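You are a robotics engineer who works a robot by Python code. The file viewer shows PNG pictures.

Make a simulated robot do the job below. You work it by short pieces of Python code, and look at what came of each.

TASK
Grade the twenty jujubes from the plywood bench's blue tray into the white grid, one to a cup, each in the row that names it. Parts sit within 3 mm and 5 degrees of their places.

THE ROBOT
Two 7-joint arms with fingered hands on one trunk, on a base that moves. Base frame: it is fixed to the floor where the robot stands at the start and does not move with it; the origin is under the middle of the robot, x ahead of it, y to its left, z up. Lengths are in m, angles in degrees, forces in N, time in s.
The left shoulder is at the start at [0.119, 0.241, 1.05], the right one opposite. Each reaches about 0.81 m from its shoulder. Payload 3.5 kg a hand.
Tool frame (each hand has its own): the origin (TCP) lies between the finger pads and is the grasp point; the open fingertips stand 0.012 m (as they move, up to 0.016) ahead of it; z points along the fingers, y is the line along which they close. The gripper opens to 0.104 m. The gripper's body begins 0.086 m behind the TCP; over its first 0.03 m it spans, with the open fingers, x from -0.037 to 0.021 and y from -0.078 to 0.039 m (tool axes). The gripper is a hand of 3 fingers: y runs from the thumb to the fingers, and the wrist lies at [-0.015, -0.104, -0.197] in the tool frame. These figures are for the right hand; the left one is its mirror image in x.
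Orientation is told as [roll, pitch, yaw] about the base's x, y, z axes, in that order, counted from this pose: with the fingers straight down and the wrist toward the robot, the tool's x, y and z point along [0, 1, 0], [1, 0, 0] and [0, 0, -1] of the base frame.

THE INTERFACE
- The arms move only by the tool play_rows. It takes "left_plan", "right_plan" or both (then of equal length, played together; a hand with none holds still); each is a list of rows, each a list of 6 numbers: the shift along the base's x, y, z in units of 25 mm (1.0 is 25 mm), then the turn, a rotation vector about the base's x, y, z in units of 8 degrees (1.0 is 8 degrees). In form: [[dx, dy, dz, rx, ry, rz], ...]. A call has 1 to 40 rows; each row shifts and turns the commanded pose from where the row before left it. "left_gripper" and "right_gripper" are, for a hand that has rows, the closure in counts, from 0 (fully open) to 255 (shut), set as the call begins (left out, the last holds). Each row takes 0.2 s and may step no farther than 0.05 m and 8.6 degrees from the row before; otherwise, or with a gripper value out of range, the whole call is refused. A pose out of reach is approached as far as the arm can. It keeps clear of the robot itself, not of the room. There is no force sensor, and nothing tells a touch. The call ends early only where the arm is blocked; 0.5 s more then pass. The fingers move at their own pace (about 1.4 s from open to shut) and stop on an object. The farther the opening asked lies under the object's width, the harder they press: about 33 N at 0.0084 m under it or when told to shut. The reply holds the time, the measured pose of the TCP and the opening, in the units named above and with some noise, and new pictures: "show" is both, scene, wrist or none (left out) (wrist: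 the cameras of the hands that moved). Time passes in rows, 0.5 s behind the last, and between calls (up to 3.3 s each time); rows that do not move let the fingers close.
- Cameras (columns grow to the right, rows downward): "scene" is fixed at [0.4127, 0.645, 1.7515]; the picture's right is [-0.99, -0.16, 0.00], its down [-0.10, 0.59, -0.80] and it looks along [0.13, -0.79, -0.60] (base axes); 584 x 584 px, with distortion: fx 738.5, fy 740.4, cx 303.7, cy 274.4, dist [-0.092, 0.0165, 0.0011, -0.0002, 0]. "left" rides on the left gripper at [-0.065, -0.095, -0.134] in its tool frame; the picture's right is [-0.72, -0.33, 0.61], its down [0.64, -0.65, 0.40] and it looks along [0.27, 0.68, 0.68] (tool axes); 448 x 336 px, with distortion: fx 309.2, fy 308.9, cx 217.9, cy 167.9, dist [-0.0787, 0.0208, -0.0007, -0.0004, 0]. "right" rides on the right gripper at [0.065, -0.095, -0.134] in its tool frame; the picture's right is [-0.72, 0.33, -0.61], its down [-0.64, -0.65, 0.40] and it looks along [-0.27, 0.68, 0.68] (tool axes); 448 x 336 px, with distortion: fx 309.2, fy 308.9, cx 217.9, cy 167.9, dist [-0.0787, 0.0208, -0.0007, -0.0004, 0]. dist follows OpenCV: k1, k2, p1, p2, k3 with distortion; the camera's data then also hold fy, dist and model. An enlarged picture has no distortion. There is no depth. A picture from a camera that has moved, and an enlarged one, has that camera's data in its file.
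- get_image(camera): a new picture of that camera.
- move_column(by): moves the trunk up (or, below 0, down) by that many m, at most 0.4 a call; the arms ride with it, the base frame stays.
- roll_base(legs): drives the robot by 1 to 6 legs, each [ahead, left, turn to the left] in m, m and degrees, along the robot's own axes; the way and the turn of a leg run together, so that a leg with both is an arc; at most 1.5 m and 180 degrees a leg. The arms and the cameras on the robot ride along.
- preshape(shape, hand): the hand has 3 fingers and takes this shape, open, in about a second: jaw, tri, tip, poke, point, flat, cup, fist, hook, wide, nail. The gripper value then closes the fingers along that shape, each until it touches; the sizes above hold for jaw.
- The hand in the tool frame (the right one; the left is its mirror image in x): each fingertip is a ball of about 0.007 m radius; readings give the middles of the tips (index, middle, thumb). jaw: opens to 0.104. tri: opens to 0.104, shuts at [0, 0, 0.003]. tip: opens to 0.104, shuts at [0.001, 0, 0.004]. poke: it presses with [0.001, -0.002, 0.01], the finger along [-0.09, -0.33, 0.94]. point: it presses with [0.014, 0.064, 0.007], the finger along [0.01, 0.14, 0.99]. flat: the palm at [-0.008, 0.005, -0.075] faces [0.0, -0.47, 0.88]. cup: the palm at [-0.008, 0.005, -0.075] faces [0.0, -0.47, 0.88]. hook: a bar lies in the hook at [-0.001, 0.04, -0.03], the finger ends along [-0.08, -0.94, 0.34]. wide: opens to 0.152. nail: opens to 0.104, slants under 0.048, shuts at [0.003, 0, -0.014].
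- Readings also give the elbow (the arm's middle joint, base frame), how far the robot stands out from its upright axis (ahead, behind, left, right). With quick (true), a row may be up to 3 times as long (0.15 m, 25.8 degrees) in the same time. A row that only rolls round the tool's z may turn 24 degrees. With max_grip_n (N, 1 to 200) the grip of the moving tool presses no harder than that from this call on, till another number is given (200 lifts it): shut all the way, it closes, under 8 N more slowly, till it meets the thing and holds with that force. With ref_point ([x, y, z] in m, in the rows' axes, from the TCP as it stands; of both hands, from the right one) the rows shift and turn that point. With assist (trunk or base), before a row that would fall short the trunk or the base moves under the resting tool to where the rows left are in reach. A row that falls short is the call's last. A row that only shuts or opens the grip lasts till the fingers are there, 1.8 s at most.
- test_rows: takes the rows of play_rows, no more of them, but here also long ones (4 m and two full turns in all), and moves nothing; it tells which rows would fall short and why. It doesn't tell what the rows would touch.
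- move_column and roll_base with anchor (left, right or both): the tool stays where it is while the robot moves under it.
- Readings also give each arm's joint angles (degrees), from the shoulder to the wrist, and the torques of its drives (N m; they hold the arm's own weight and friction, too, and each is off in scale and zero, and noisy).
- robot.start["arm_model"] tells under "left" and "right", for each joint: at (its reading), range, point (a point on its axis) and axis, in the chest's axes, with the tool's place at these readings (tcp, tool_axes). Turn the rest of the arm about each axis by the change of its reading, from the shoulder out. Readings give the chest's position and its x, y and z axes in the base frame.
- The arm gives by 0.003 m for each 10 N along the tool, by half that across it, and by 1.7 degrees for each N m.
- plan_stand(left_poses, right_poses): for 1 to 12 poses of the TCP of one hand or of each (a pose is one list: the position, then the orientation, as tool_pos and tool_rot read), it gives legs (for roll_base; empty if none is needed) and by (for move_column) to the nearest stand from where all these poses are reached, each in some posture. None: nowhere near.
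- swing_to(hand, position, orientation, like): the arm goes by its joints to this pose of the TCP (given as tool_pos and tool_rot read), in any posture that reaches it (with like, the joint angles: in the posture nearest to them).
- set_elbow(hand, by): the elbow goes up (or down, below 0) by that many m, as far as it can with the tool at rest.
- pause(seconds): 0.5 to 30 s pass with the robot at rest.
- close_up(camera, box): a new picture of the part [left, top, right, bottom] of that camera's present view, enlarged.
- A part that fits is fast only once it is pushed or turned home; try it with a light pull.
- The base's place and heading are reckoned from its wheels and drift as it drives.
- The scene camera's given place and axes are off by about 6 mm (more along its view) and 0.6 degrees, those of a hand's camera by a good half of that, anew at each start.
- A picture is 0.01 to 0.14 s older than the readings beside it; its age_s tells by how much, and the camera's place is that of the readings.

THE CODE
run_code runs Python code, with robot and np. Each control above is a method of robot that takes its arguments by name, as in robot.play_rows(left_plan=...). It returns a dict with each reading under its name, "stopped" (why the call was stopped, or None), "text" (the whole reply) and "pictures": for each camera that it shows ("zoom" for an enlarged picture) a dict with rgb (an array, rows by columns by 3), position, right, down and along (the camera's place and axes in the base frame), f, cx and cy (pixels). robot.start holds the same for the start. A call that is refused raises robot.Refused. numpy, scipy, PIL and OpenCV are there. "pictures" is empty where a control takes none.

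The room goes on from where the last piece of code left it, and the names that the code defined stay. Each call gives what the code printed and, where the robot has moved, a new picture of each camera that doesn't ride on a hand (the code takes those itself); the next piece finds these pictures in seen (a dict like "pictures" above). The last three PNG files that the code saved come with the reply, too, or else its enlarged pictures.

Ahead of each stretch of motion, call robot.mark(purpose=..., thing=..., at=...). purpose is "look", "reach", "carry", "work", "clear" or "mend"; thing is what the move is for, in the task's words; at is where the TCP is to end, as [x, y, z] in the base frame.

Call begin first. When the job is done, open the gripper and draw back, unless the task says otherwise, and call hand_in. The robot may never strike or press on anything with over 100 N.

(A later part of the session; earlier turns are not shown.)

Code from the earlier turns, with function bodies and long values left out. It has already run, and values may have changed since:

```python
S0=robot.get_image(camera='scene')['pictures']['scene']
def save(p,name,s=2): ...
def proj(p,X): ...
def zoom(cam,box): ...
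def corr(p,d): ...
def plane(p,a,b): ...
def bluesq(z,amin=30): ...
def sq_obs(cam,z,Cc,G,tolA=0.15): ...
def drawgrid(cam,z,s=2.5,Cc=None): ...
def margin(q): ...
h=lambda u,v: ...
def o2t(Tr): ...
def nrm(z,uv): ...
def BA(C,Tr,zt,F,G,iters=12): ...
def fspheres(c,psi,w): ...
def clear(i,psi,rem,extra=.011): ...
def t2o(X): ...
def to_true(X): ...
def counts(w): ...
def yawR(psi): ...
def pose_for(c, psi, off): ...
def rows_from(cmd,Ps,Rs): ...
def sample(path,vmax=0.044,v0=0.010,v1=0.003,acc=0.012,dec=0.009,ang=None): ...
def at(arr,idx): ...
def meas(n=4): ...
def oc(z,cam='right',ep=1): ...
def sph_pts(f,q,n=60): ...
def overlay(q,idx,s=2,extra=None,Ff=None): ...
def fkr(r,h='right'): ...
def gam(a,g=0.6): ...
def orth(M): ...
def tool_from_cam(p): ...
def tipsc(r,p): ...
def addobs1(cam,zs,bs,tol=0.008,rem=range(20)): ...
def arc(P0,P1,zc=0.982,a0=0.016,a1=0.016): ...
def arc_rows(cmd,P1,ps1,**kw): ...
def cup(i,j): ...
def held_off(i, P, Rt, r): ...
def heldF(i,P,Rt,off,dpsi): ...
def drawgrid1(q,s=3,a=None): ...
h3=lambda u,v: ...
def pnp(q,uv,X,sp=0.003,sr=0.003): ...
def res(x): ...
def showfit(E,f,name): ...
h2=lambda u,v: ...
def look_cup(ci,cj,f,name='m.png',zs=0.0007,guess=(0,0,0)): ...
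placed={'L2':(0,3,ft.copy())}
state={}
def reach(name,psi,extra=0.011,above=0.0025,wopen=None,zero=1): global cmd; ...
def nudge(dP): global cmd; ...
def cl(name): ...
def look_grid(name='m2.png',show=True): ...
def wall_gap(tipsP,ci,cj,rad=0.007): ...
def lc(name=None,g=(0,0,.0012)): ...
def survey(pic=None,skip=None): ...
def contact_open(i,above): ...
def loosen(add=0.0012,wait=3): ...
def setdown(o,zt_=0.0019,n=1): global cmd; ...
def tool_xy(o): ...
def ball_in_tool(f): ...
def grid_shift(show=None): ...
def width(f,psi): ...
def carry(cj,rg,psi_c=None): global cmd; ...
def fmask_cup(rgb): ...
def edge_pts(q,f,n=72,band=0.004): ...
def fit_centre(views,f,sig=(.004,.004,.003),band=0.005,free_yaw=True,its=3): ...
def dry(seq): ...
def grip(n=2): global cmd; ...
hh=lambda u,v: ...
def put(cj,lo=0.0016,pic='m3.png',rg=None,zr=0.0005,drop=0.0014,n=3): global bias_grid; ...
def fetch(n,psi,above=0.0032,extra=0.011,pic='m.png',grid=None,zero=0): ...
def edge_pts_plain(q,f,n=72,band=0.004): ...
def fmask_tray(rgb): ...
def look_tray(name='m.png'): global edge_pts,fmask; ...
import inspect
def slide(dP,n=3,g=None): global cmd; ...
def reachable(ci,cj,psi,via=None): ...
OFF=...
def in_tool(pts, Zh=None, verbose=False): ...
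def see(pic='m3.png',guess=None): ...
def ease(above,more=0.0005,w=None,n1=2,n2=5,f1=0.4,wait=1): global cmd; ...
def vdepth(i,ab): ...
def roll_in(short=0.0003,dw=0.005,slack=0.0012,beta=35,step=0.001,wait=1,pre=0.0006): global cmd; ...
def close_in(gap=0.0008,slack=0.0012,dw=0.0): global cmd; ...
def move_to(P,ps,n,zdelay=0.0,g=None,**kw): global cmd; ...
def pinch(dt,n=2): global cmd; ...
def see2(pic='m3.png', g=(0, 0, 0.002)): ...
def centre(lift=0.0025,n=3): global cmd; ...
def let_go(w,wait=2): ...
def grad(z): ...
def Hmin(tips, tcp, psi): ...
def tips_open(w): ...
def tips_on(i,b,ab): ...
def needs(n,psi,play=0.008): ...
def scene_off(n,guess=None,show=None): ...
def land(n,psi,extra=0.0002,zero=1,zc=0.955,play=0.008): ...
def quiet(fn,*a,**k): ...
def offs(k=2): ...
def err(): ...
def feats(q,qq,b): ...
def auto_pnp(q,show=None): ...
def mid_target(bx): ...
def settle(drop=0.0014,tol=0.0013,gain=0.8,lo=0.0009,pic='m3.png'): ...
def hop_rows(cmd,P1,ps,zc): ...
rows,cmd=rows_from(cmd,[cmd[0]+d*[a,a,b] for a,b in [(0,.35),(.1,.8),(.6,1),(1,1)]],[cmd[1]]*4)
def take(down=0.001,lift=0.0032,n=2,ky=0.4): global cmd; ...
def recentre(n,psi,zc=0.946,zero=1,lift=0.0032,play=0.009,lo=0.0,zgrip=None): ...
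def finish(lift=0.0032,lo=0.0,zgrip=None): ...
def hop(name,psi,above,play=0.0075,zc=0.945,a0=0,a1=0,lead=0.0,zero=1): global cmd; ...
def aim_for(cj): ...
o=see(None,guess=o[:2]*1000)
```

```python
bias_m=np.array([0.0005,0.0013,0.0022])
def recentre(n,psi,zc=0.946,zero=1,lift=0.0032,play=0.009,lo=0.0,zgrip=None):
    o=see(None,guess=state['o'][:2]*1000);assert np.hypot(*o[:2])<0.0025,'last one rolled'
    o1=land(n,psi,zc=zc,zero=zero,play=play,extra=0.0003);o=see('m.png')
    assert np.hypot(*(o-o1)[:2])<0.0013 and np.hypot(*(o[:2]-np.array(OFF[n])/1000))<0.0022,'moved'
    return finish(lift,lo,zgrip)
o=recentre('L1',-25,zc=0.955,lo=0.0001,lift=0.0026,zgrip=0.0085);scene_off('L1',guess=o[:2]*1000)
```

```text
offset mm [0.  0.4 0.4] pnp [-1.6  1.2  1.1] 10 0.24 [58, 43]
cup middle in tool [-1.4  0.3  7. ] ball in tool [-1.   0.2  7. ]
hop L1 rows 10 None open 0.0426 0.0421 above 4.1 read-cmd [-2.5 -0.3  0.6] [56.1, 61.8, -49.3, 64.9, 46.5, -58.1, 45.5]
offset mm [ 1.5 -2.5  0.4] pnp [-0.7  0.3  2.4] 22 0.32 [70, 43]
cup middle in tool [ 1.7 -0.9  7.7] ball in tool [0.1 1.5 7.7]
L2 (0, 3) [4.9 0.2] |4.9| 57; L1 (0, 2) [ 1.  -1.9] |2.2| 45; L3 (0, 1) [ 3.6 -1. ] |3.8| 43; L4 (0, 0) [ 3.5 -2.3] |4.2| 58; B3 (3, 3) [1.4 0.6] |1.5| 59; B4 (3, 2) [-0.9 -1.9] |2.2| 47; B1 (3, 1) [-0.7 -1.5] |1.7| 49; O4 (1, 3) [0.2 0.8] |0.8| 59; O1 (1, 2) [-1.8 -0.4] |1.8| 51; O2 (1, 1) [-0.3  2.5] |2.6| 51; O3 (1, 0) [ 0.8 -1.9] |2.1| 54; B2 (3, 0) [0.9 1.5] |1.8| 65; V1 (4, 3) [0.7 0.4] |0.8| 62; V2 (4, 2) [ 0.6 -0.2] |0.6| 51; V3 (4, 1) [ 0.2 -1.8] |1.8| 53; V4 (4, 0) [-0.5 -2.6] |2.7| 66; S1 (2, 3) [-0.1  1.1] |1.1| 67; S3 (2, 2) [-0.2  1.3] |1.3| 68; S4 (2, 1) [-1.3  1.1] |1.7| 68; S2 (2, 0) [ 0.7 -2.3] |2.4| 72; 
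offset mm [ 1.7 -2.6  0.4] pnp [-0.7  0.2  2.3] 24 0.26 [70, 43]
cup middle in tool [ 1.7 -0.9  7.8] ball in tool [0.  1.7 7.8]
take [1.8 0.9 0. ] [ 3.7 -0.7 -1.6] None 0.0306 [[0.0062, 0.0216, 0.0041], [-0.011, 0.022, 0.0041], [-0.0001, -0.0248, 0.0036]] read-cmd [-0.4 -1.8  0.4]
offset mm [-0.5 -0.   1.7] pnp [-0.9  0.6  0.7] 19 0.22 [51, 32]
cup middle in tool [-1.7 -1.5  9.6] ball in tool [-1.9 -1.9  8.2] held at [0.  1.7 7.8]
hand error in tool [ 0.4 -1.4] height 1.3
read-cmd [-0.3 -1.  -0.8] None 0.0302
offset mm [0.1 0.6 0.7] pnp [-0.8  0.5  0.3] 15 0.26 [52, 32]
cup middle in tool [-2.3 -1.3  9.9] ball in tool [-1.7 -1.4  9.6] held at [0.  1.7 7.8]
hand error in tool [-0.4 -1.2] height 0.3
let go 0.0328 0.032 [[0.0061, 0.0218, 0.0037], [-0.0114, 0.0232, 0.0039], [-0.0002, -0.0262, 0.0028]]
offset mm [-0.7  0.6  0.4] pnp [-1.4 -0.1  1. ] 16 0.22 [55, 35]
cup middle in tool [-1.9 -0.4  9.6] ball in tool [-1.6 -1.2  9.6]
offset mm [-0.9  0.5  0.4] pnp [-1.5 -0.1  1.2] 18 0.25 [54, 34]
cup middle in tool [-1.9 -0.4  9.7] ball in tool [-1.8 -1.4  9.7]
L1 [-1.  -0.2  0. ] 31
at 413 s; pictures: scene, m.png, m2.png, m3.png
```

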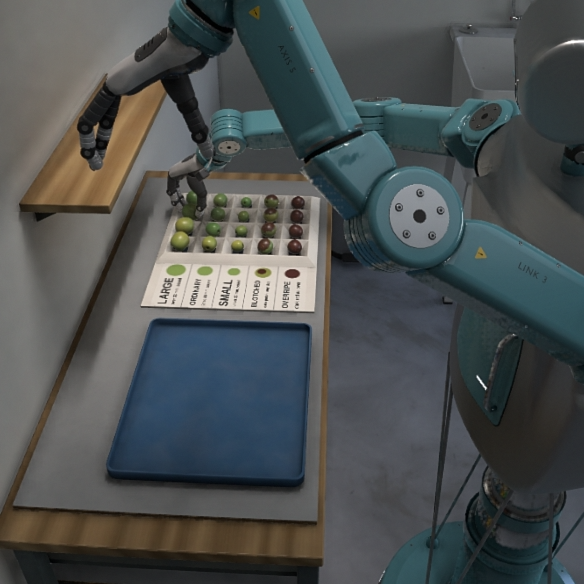

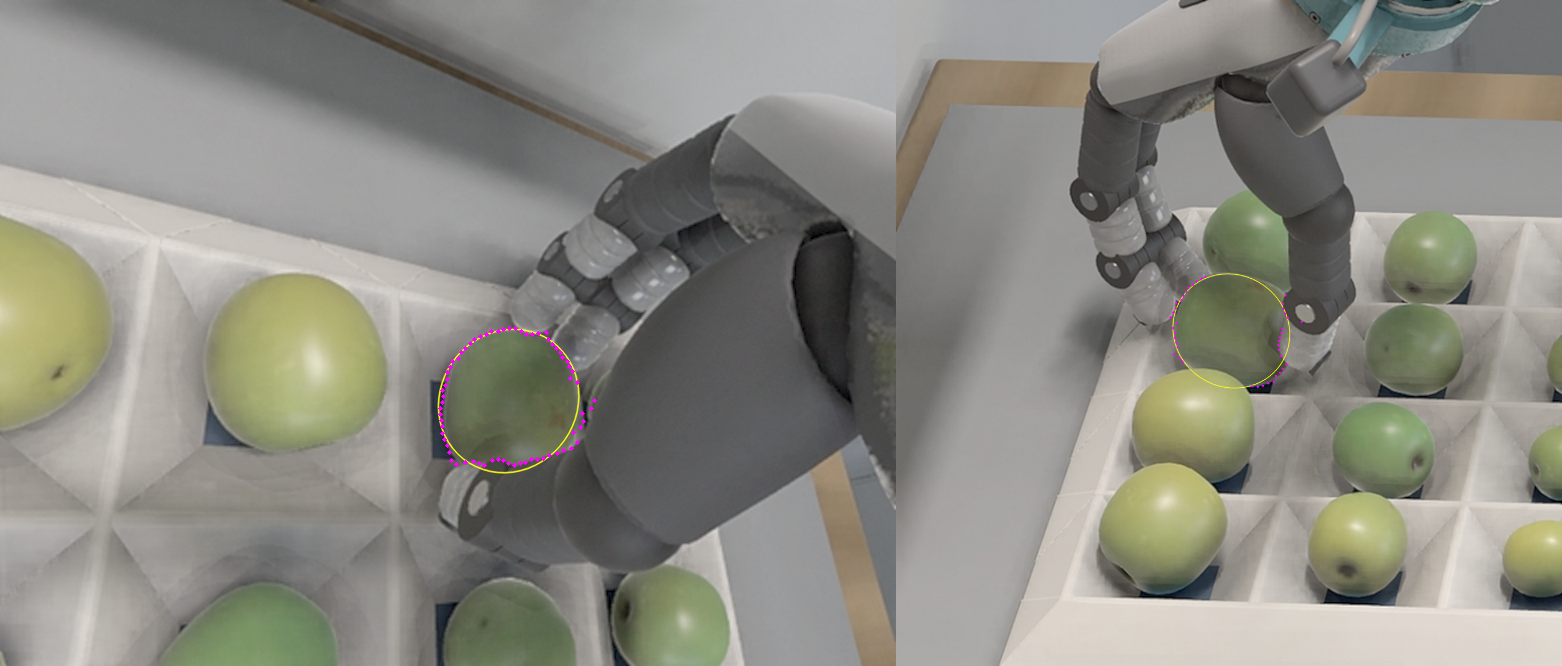

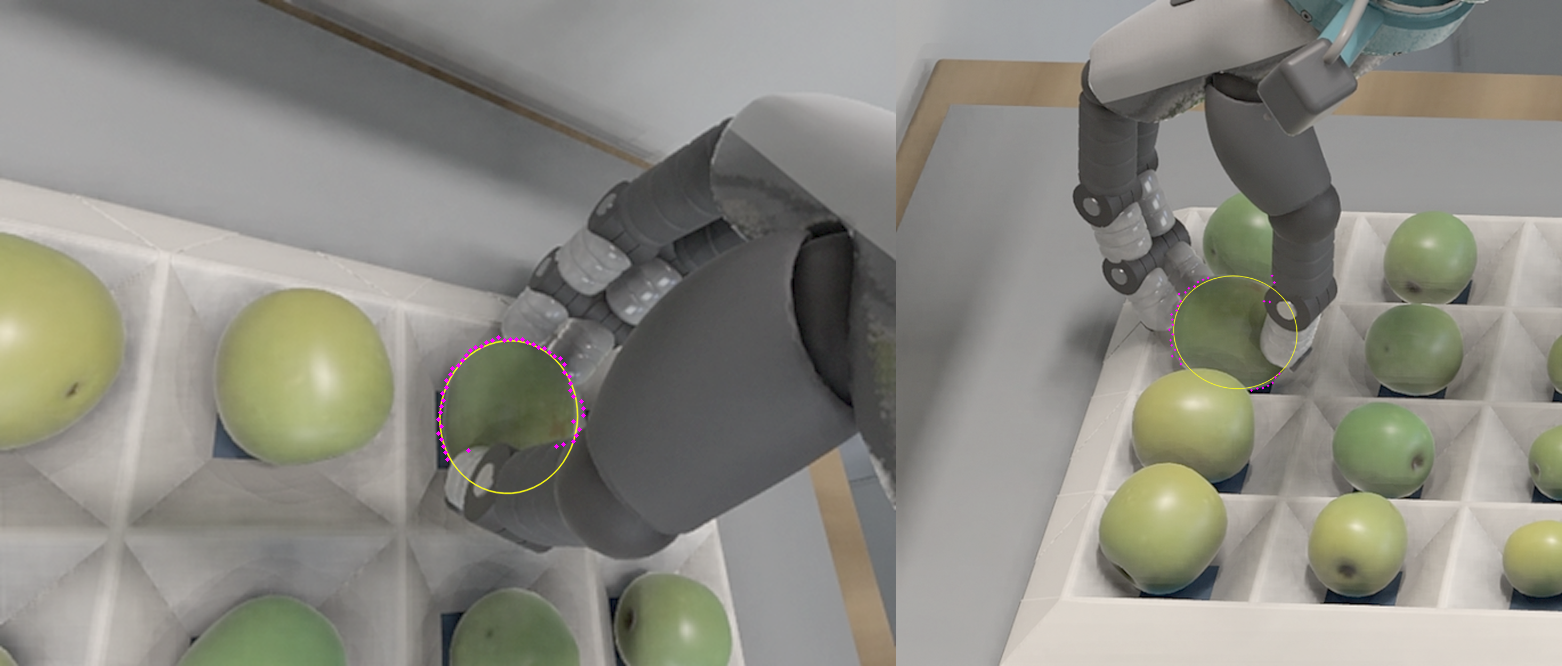

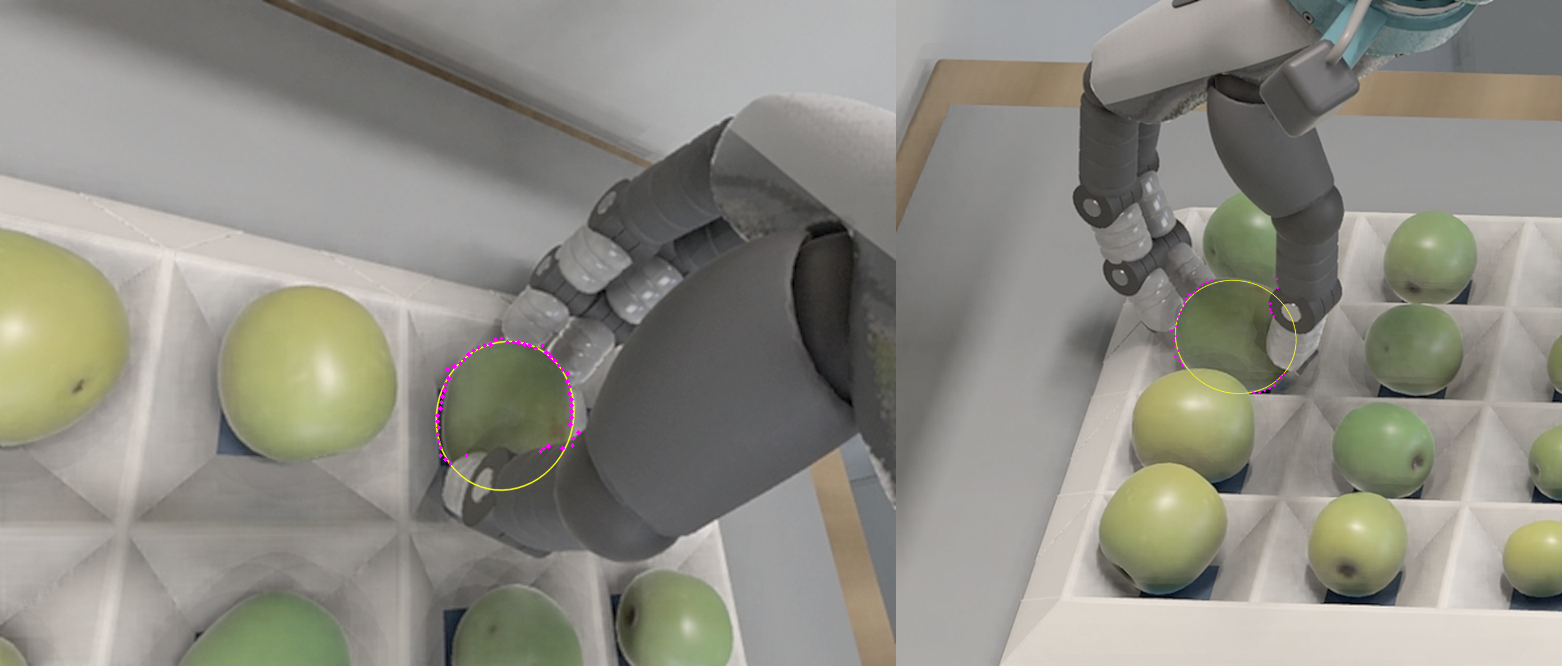

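```python
OFF.update(L3=(3.6,-1.0),L4=(3.5,-2.4))
bias_m=np.array([0.0015,0.0015,0.0022])
o=recentre('L3',-25,zc=0.955,lo=0.0001,lift=0.003,zgrip=0.0085);scene_off('L3',guess=o[:2]*1000);scene_off('L2',guess=(0,0),show='m.png')
```

```text
offset mm [-0.7  0.7  0.4] pnp [-1.4 -0.1  1.1] 18 0.27 [55, 34]
cup middle in tool [-1.9 -0.4  9.7] ball in tool [-1.6 -1.3  9.7]
hop L3 rows 10 None open 0.0431 0.0421 above 4.0 read-cmd [-0.1 -0.2  1.3] [57.4, 58.6, -51.4, 71.8, 41.1, -64.1, 54.4]
offset mm [ 3.4 -0.9  0.4] pnp [-0.5  0.1 -0.3] 23 0.33 [55, 35]
cup middle in tool [-4.4 -5.4  9.9] ball in tool [-3.9 -1.9 10. ]
L2 (0, 3) [-0.6 -0.1] |0.6| 21; L1 (0, 2) [ 0.2 -2.3] |2.3| 19; L3 (0, 1) [ 3.1 -1.7] |3.5| 41; L4 (0, 0) [ 3.5 -2.3] |4.2| 58; B3 (3, 3) [1.4 0.6] |1.5| 59; B4 (3, 2) [-0.9 -1.9] |2.1| 48; B1 (3, 1) [-0.8 -1.5] |1.7| 48; O4 (1, 3) [0.3 0.8] |0.8| 59; O1 (1, 2) [-1.6 -0.5] |1.7| 51; O2 (1, 1) [-0.3  2.3] |2.4| 53; O3 (1, 0) [ 0.7 -1.7] |1.8| 55; B2 (3, 0) [0.9 1.4] |1.7| 65; V1 (4, 3) [0.7 0.3] |0.7| 61; V2 (4, 2) [ 0.5 -0.1] |0.5| 51; V3 (4, 1) [ 0.2 -1.7] |1.7| 53; V4 (4, 0) [-0.5 -2.8] |2.8| 66; S1 (2, 3) [-0.1  1.1] |1.1| 67; S3 (2, 2) [-0.2  1.2] |1.2| 68; S4 (2, 1) [-1.3  1.2] |1.8| 69; S2 (2, 0) [ 0.7 -2.2] |2.3| 72; 
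offset mm [ 3.5 -0.9  0.4] pnp [-0.5  0.1 -0.3] 23 0.35 [54, 34]
cup middle in tool [-4.5 -5.4 10.1] ball in tool [-3.8 -1.9 10.1]
take [-0.9 -0.   1.6] [-1.6 -5.1 -1.4] None 0.0289 [[0.0052, 0.0199, 0.0043], [-0.0112, 0.0207, 0.0034], [0.0001, -0.0252, 0.0026]] read-cmd [ 0.3 -1.4 -0.2]
offset mm [-2.2  1.1  1.4] pnp [-0.4  0.5  1. ] 23 0.28 [48, 29]
cup middle in tool [-2.2 -0.8  9.8] ball in tool [-2.1 -3.3  8.8] held at [-3.8 -1.9 10.1]
hand error in tool [ 0.1 -0.7] height 1.0
let go 0.0338 0.0326 [[0.007, 0.0229, 0.0043], [-0.0108, 0.0251, 0.0041], [0.0004, -0.0266, 0.0036]]
offset mm [-0.9 -0.6  0.4] pnp [-0.5  0.5  0.5] 27 0.12 [50, 30]
cup middle in tool [-2.3 -0.4  9.8] ball in tool [-3.3 -1.   9.8]
offset mm [-0.8 -0.5  0.4] pnp [-0.4  0.5  0.6] 28 0.16 [50, 31]
cup middle in tool [-2.3 -0.5  9.8] ball in tool [-3.1 -1.   9.8]
L3 [-0.9 -1.4  0. ] 30
L2 [-0.4 -0.1 -0. ] 13
at 418 s; pictures: scene, m2.png, m3.png, m.png
```

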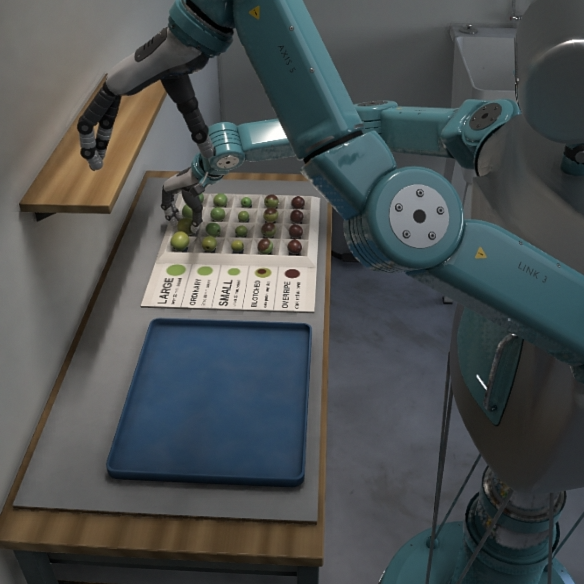

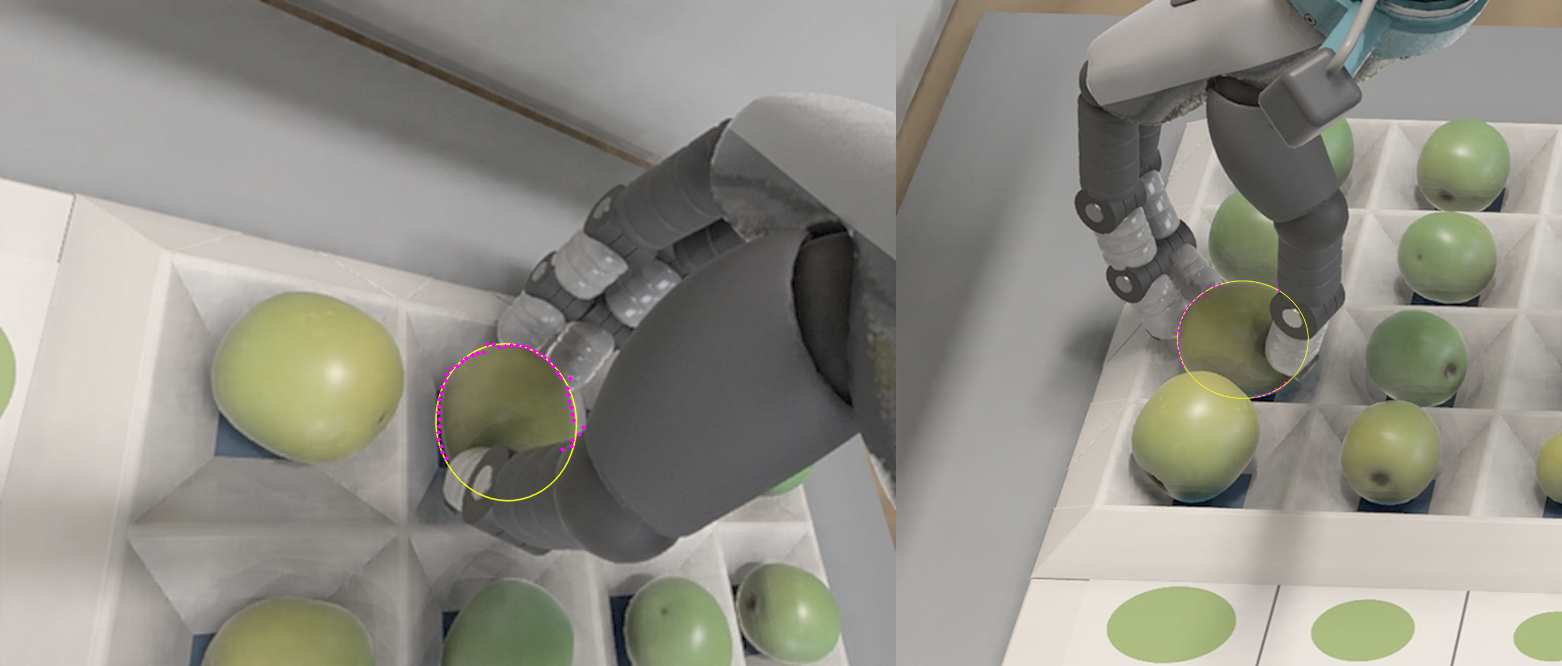

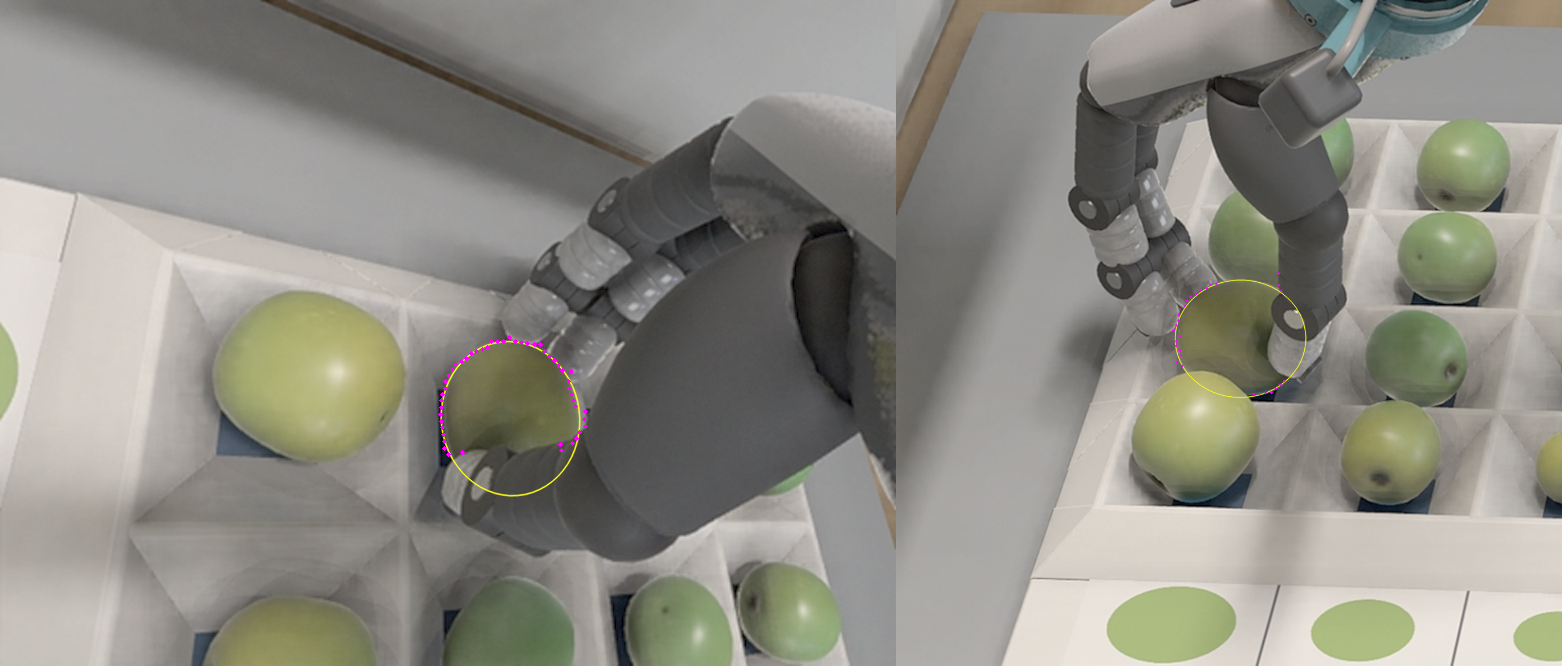

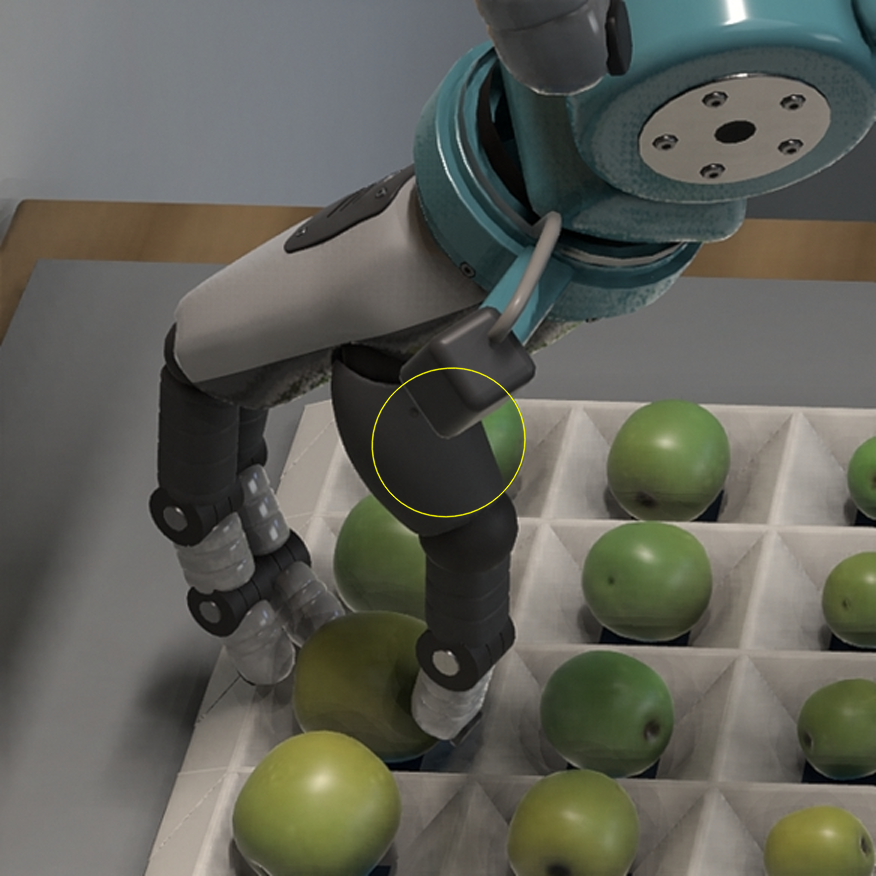

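```python
bias_m=np.array([0.0003,0.0018,0.0015])
o=recentre('L4',-25,zc=0.955,lo=0.0001,lift=0.003,zgrip=0.0085);scene_off('L4',guess=o[:2]*1000)
```

```text
offset mm [-0.8 -0.5  0.4] pnp [-0.5  0.6  0.7] 27 0.1 [50, 30]
cup middle in tool [-2.3 -0.5  9.7] ball in tool [-3.  -1.   9.7]
hop L4 rows 10 None open 0.0433 0.0398 above 4.0 read-cmd [-2.4 -1.1  0.1] [56.5, 55.3, -51.2, 78.5, 36.1, -70.5, 61.5]
offset mm [ 4.9 -1.5  0.4] pnp [-0.1 -0.1 -0.9] 15 0.32 [72, 61]
cup middle in tool [-1.8 -3.3  9.1] ball in tool [-1.2  1.8  9.1]
L2 (0, 3) [0. 0.] |0.0| 0; L1 (0, 2) [-1.2 -0.5] |1.3| 15; L3 (0, 1) [-0.   0.1] |0.1| 20; L4 (0, 0) [ 4.5 -0.8] |4.5| 62; B3 (3, 3) [1.5 0.5] |1.5| 59; B4 (3, 2) [-0.9 -2. ] |2.1| 47; B1 (3, 1) [-0.8 -1.7] |1.9| 46; O4 (1, 3) [0.3 0.7] |0.8| 59; O1 (1, 2) [-1.6 -0.4] |1.6| 50; O2 (1, 1) [-0.2  2.1] |2.2| 53; O3 (1, 0) [ 0.8 -1.8] |2.0| 56; B2 (3, 0) [0.9 1.7] |1.9| 65; V1 (4, 3) [0.7 0.2] |0.7| 60; V2 (4, 2) [ 0.5 -0.1] |0.5| 51; V3 (4, 1) [ 0.2 -1.4] |1.4| 54; V4 (4, 0) [-0.5 -2.5] |2.6| 66; S1 (2, 3) [-0.1  1.1] |1.1| 67; S3 (2, 2) [-0.2  1.3] |1.3| 69; S4 (2, 1) [-1.3  1.1] |1.7| 69; S2 (2, 0) [ 0.7 -2.3] |2.4| 72; 
offset mm [ 4.7 -1.7  0.4] pnp [-0.  -0.  -0.8] 16 0.25 [72, 60]
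cup middle in tool [-1.8 -3.3  9. ] ball in tool [-1.4  1.6  9.1]
take [0.8 0.9 0.6] [ 0.6 -3.  -1.4] None 0.0298 [[0.0063, 0.0207, 0.0038], [-0.0112, 0.0229, 0.0032], [0.0004, -0.0236, 0.0033]] read-cmd [-1.2 -0.8  0.4]
offset mm [ 0.4 -1.   1.6] pnp [-1.3 -0.1 -0.5] 19 0.36 [51, 46]
cup middle in tool [-2.2 -1.4 10.1] ball in tool [-3.  -0.6  8.9] held at [-1.4  1.6  9.1]
hand error in tool [ 0.9 -1.3] height 1.2
read-cmd [ 0.5 -1.3  0.6] None 0.0299
offset mm [-0.4 -0.   1.2] pnp [-0.3  0.4 -0. ] 15 0.18 [51, 45]
cup middle in tool [-3.7 -0.2 10. ] ball in tool [-3.9 -0.6  9.2] held at [-1.4  1.6  9.1]
hand error in tool [ 0.4 -0.1] height 0.8
let go 0.0337 0.0324 [[0.0061, 0.023, 0.0048], [-0.0112, 0.0229, 0.0032], [0.0003, -0.0261, 0.003]]
offset mm [-0.1  0.5  0.4] pnp [-0.5  0.5  0.1] 12 0.16 [54, 47]
cup middle in tool [-3.8 -0.1 10.2] ball in tool [-3.4 -0.3 10.2]
offset mm [-0.1  0.6  0.4] pnp [-0.4  0.4 -0.1] 15 0.29 [53, 49]
cup middle in tool [-3.8 -0.1 10.2] ball in tool [-3.3 -0.4 10.2]
L4 [ 0.3  1.3 -0. ] 47
at 424 s; pictures: scene, m.png, m2.png, m3.png
```

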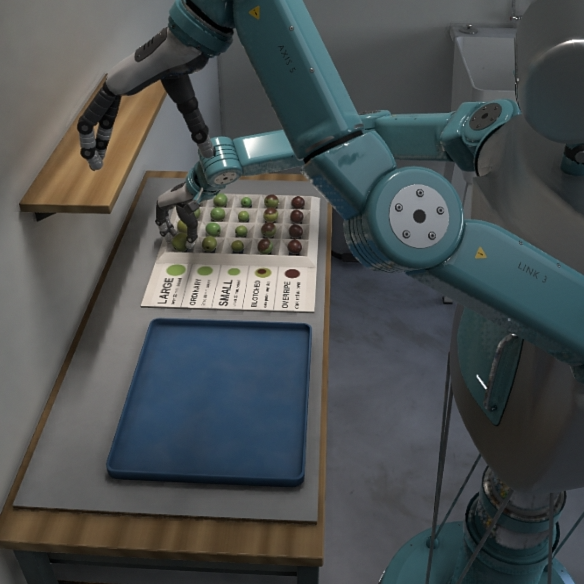

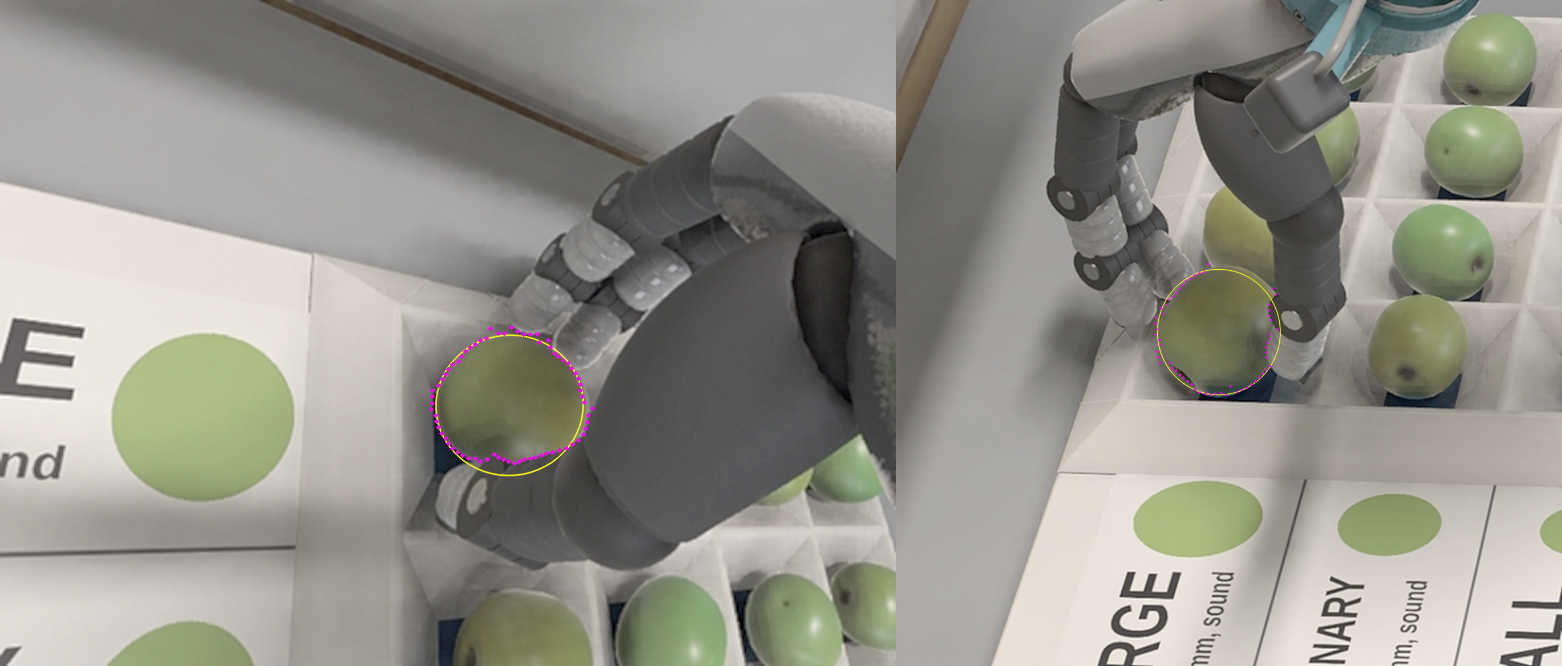

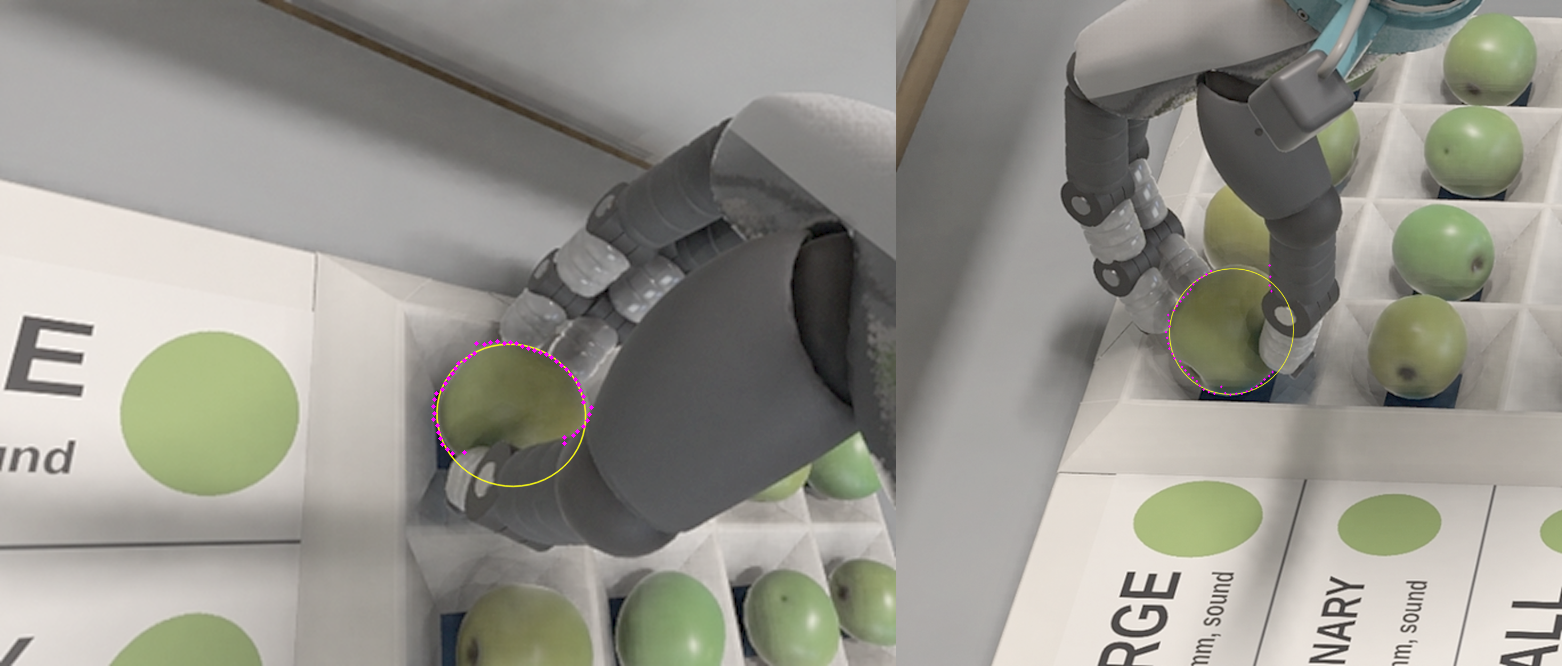

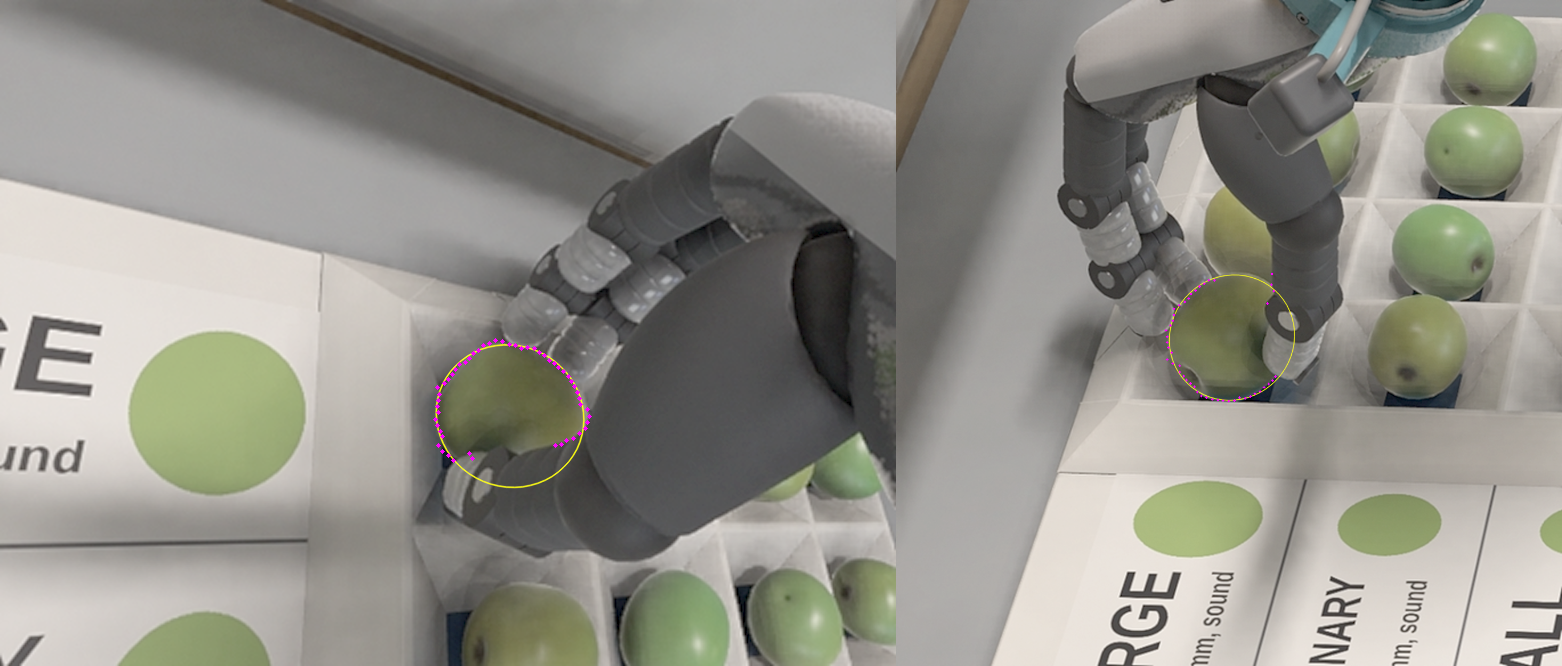

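```python
o=see(None,guess=state['o'][:2]*1000);assert np.hypot(*o[:2])<0.0025
P0=cmd[0];P1=np.array([0.535,-0.60,1.0]);ss=lambda t:(lambda u:u*u*(3-2*u))(np.clip(t,0,1))
k=np.arange(1,15);h=ss((k-2.5)/11.5);z=P0[2]+0.002*np.minimum(k,1)+0.046*ss((k-1)/3.2)+(P1[2]-P0[2]-0.048)*ss((k-5)/9)
Ps=np.c_[P0[:2]+(P1-P0)[:2]*h[:,None],z];rows,c=rows_from(cmd,Ps,[cmd[1]]*len(Ps))
tx=robot.test_rows(right_plan=rows)['text'];print(tx[:300]);assert 'every row is in reach' in tx
robot.mark(purpose='clear',thing='large jujube and the white grid',at=[float(x) for x in P1])
r=robot.play_rows(right_plan=rows,right_gripper=0,show='both');cmd=c
print(r['stopped'],r['right_tool_pos'],r['right_grip_width'])
g_=look_grid('m2.png');print(grid_shift())
save(zoom('right',[0,0,448,336])['rgb'],'m.png',2.5)
```

```text
offset mm [-0.1  0.5  0.4] pnp [-0.4  0.4 -0.1] 13 0.23 [55, 48]
cup middle in tool [-3.7 -0.1 10.1] ball in tool [-3.2 -0.4 10.1]
every row is in reach
right fingertips at the last pose, as now bent (base frame): [[0.558, -0.605, 0.996], [0.551, -0.621, 0.997], [0.511, -0.59, 0.997]]
None [0.5339, -0.6018, 1.0006] 0.1009
L2 (0, 3) [-0.2 -0.2] |0.3| 56; L1 (0, 2) [-1.4 -0.2] |1.4| 42; L3 (0, 1) [-0.4 -0.5] |0.6| 43; L4 (0, 0) [-0.4  0.3] |0.5| 59; B3 (3, 3) [1.5 0.6] |1.6| 59; B4 (3, 2) [-0.8 -1.9] |2.1| 47; B1 (3, 1) [-0.7 -1.6] |1.7| 50; O4 (1, 3) [0.3 0.7] |0.8| 59; O1 (1, 2) [-1.6 -0.4] |1.6| 50; O2 (1, 1) [-0.2  2.1] |2.1| 53; O3 (1, 0) [ 0.8 -1.9] |2.1| 55; B2 (3, 0) [1.  1.5] |1.8| 64; V1 (4, 3) [0.7 0.3] |0.7| 61; V2 (4, 2) [ 0.6 -0.4] |0.7| 51; V3 (4, 1) [ 0.1 -1.7] |1.7| 54; V4 (4, 0) [-0.6 -2.6] |2.7| 66; S1 (2, 3) [-0.1  1.1] |1.1| 67; S3 (2, 2) [-0.2  1.3] |1.3| 69; S4 (2, 1) [-1.3  1. ] |1.7| 69; S2 (2, 0) [ 0.8 -2.3] |2.4| 72; 
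grid moved mm [0.12 0.02] deg 0.01 n 28 med 0.05
[0.0001 0.     0.0002]
at 427 s; pictures: scene, m2.png, m.png
```

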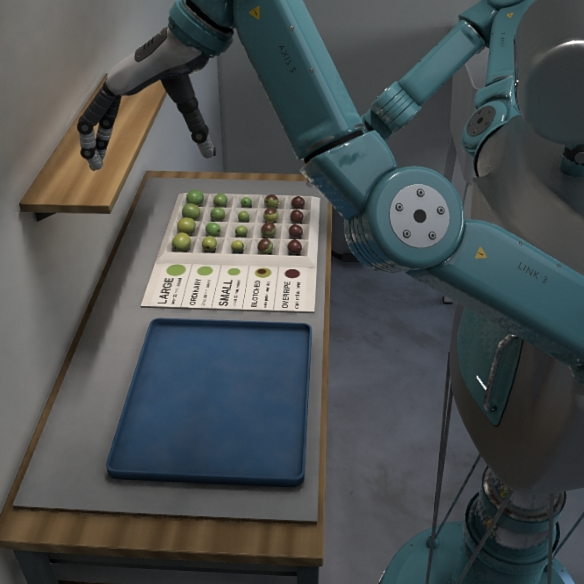

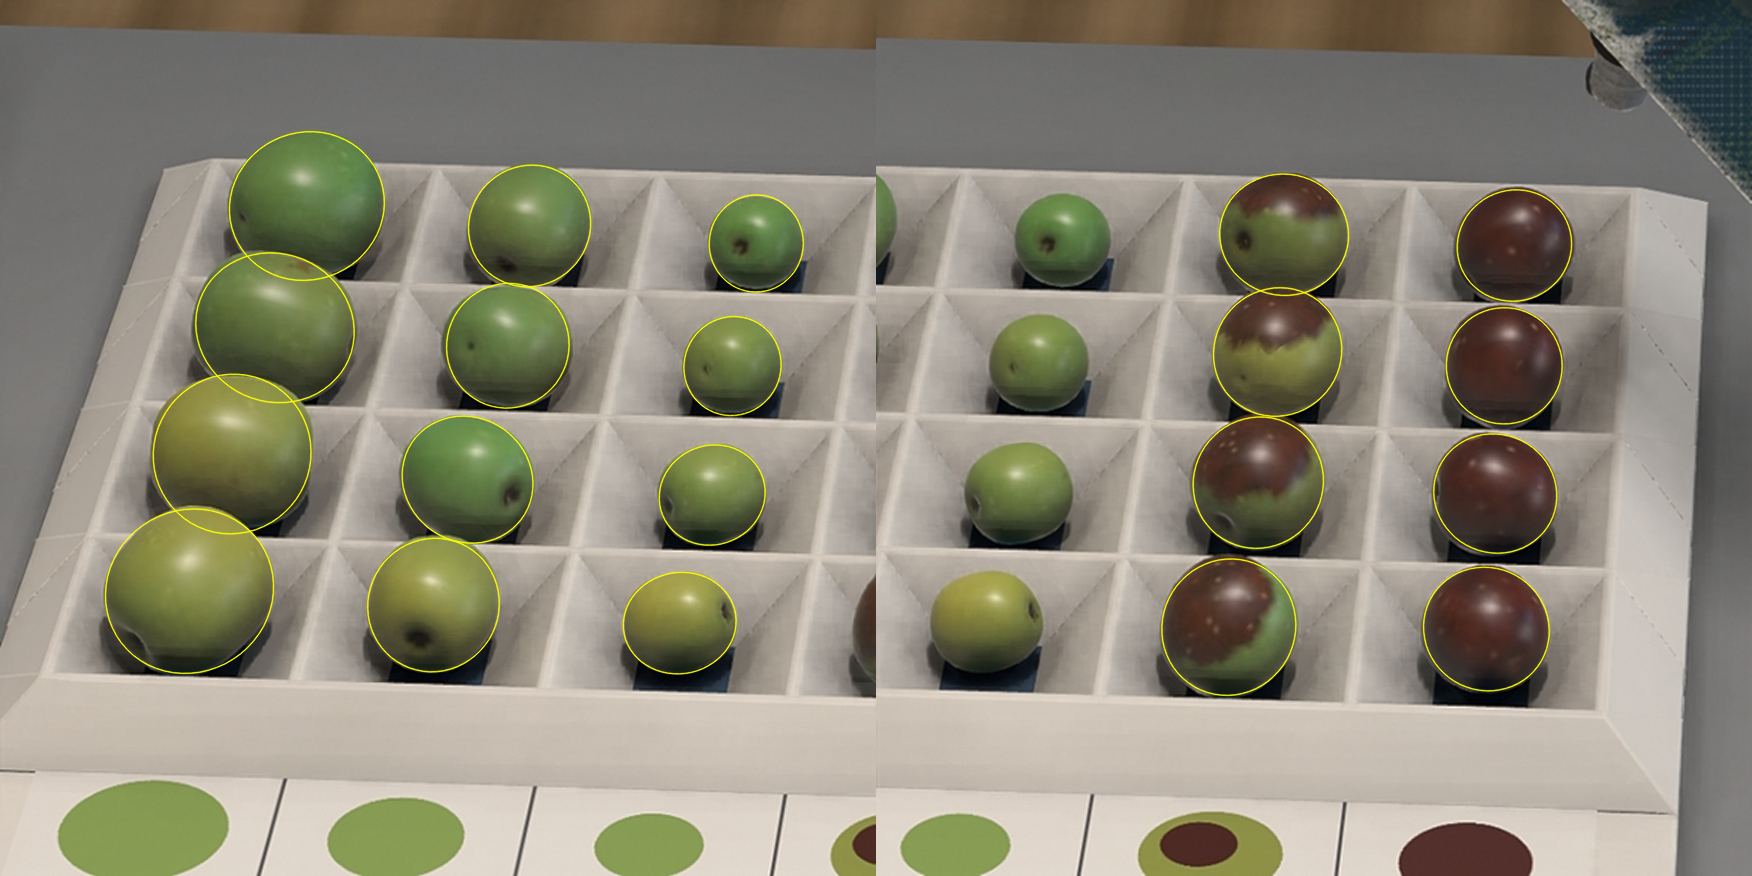

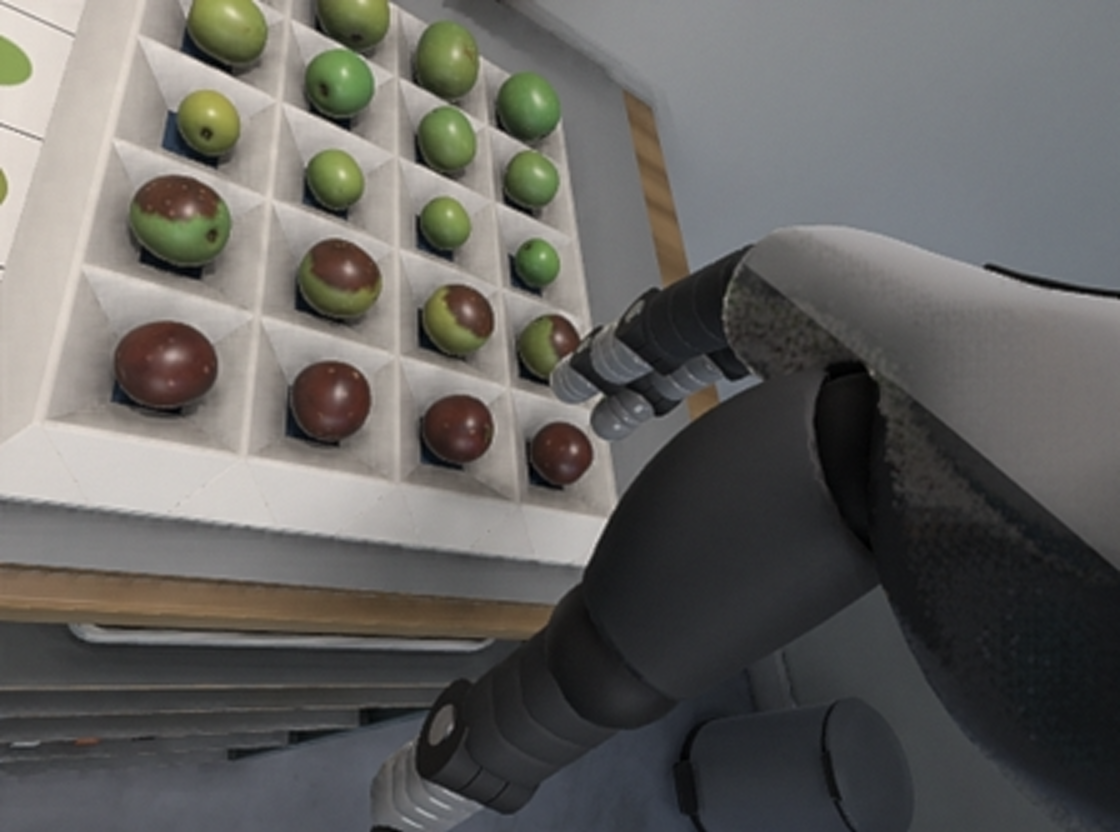

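```python
exec(inspect.getsource(feats).replace('<0.30','<0.42'))
res={}
for rep in range(2):
    for box,ns in (([10,20,170,180],['V4','V3','B2','B1','S2','S4']),([100,60,260,220],['V2','V1','B4','S3','S1']),([50,0,250,130],['O2','O1','O4','O3'])):
        Zh=zoom('right',box);d,n_,e=auto_pnp(oc(Zh));qh=corr(oc(Zh),d)
        for n in ns:
            ci,cj,f=placed[n];tgt=cup(ci,cj)+[0,0,f[5]];u=proj(oc(S0,'scene'),tgt)[0]
            zs=oc(zoom('scene',[u[0]-50,u[1]-50,u[0]+50,u[1]+50]),'scene')
            ff,E=fit_centre([qh,zs],g_[n][0],sig=(.005,.005,.002),band=0.004)
            res.setdefault(n,[]).append((ff[:3]-tgt)*1000)
            if rep==0 and n in('V4',): showfit(E,ff,'m3.png')
        if rep==0: print('pnp',n_,round(e,2))
for n,v in res.items(): m=np.mean(v,0);print(n,np.round(m,1),'|%.1f|'%np.hypot(*m[:2]))
save(zoom('scene',[130,170,340,330])['rgb'],'m.png',2)
```

```text
pnp 142 0.34
pnp 132 0.31
pnp 147 0.35
V4 [-0.9 -1.4  1. ] |1.7|
V3 [-0.2 -0.   1.5] |0.2|
B2 [0.9 1.5 0.4] |1.8|
B1 [-0.7 -1.7  0.3] |1.9|
S2 [ 0.9 -2.7  0. ] |2.8|
S4 [-1.2  0.6  0. ] |1.3|
V2 [0.3 1.2 1.2] |1.2|
V1 [0.2 2.1 1.3] |2.1|
B4 [-1.1 -1.1  0.7] |1.6|
S3 [-0.2  1.4  0.5] |1.4|
S1 [0.1 1.  0.3] |1.0|
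O2 [-0.1  1.9  0. ] |2.0|
O1 [-1.6 -0.2  0.2] |1.7|
O4 [0.3 1.1 0.3] |1.2|
O3 [ 1.2 -2.9 -0.3] |3.2|
at 427 s; pictures: m3.png, m.png
```

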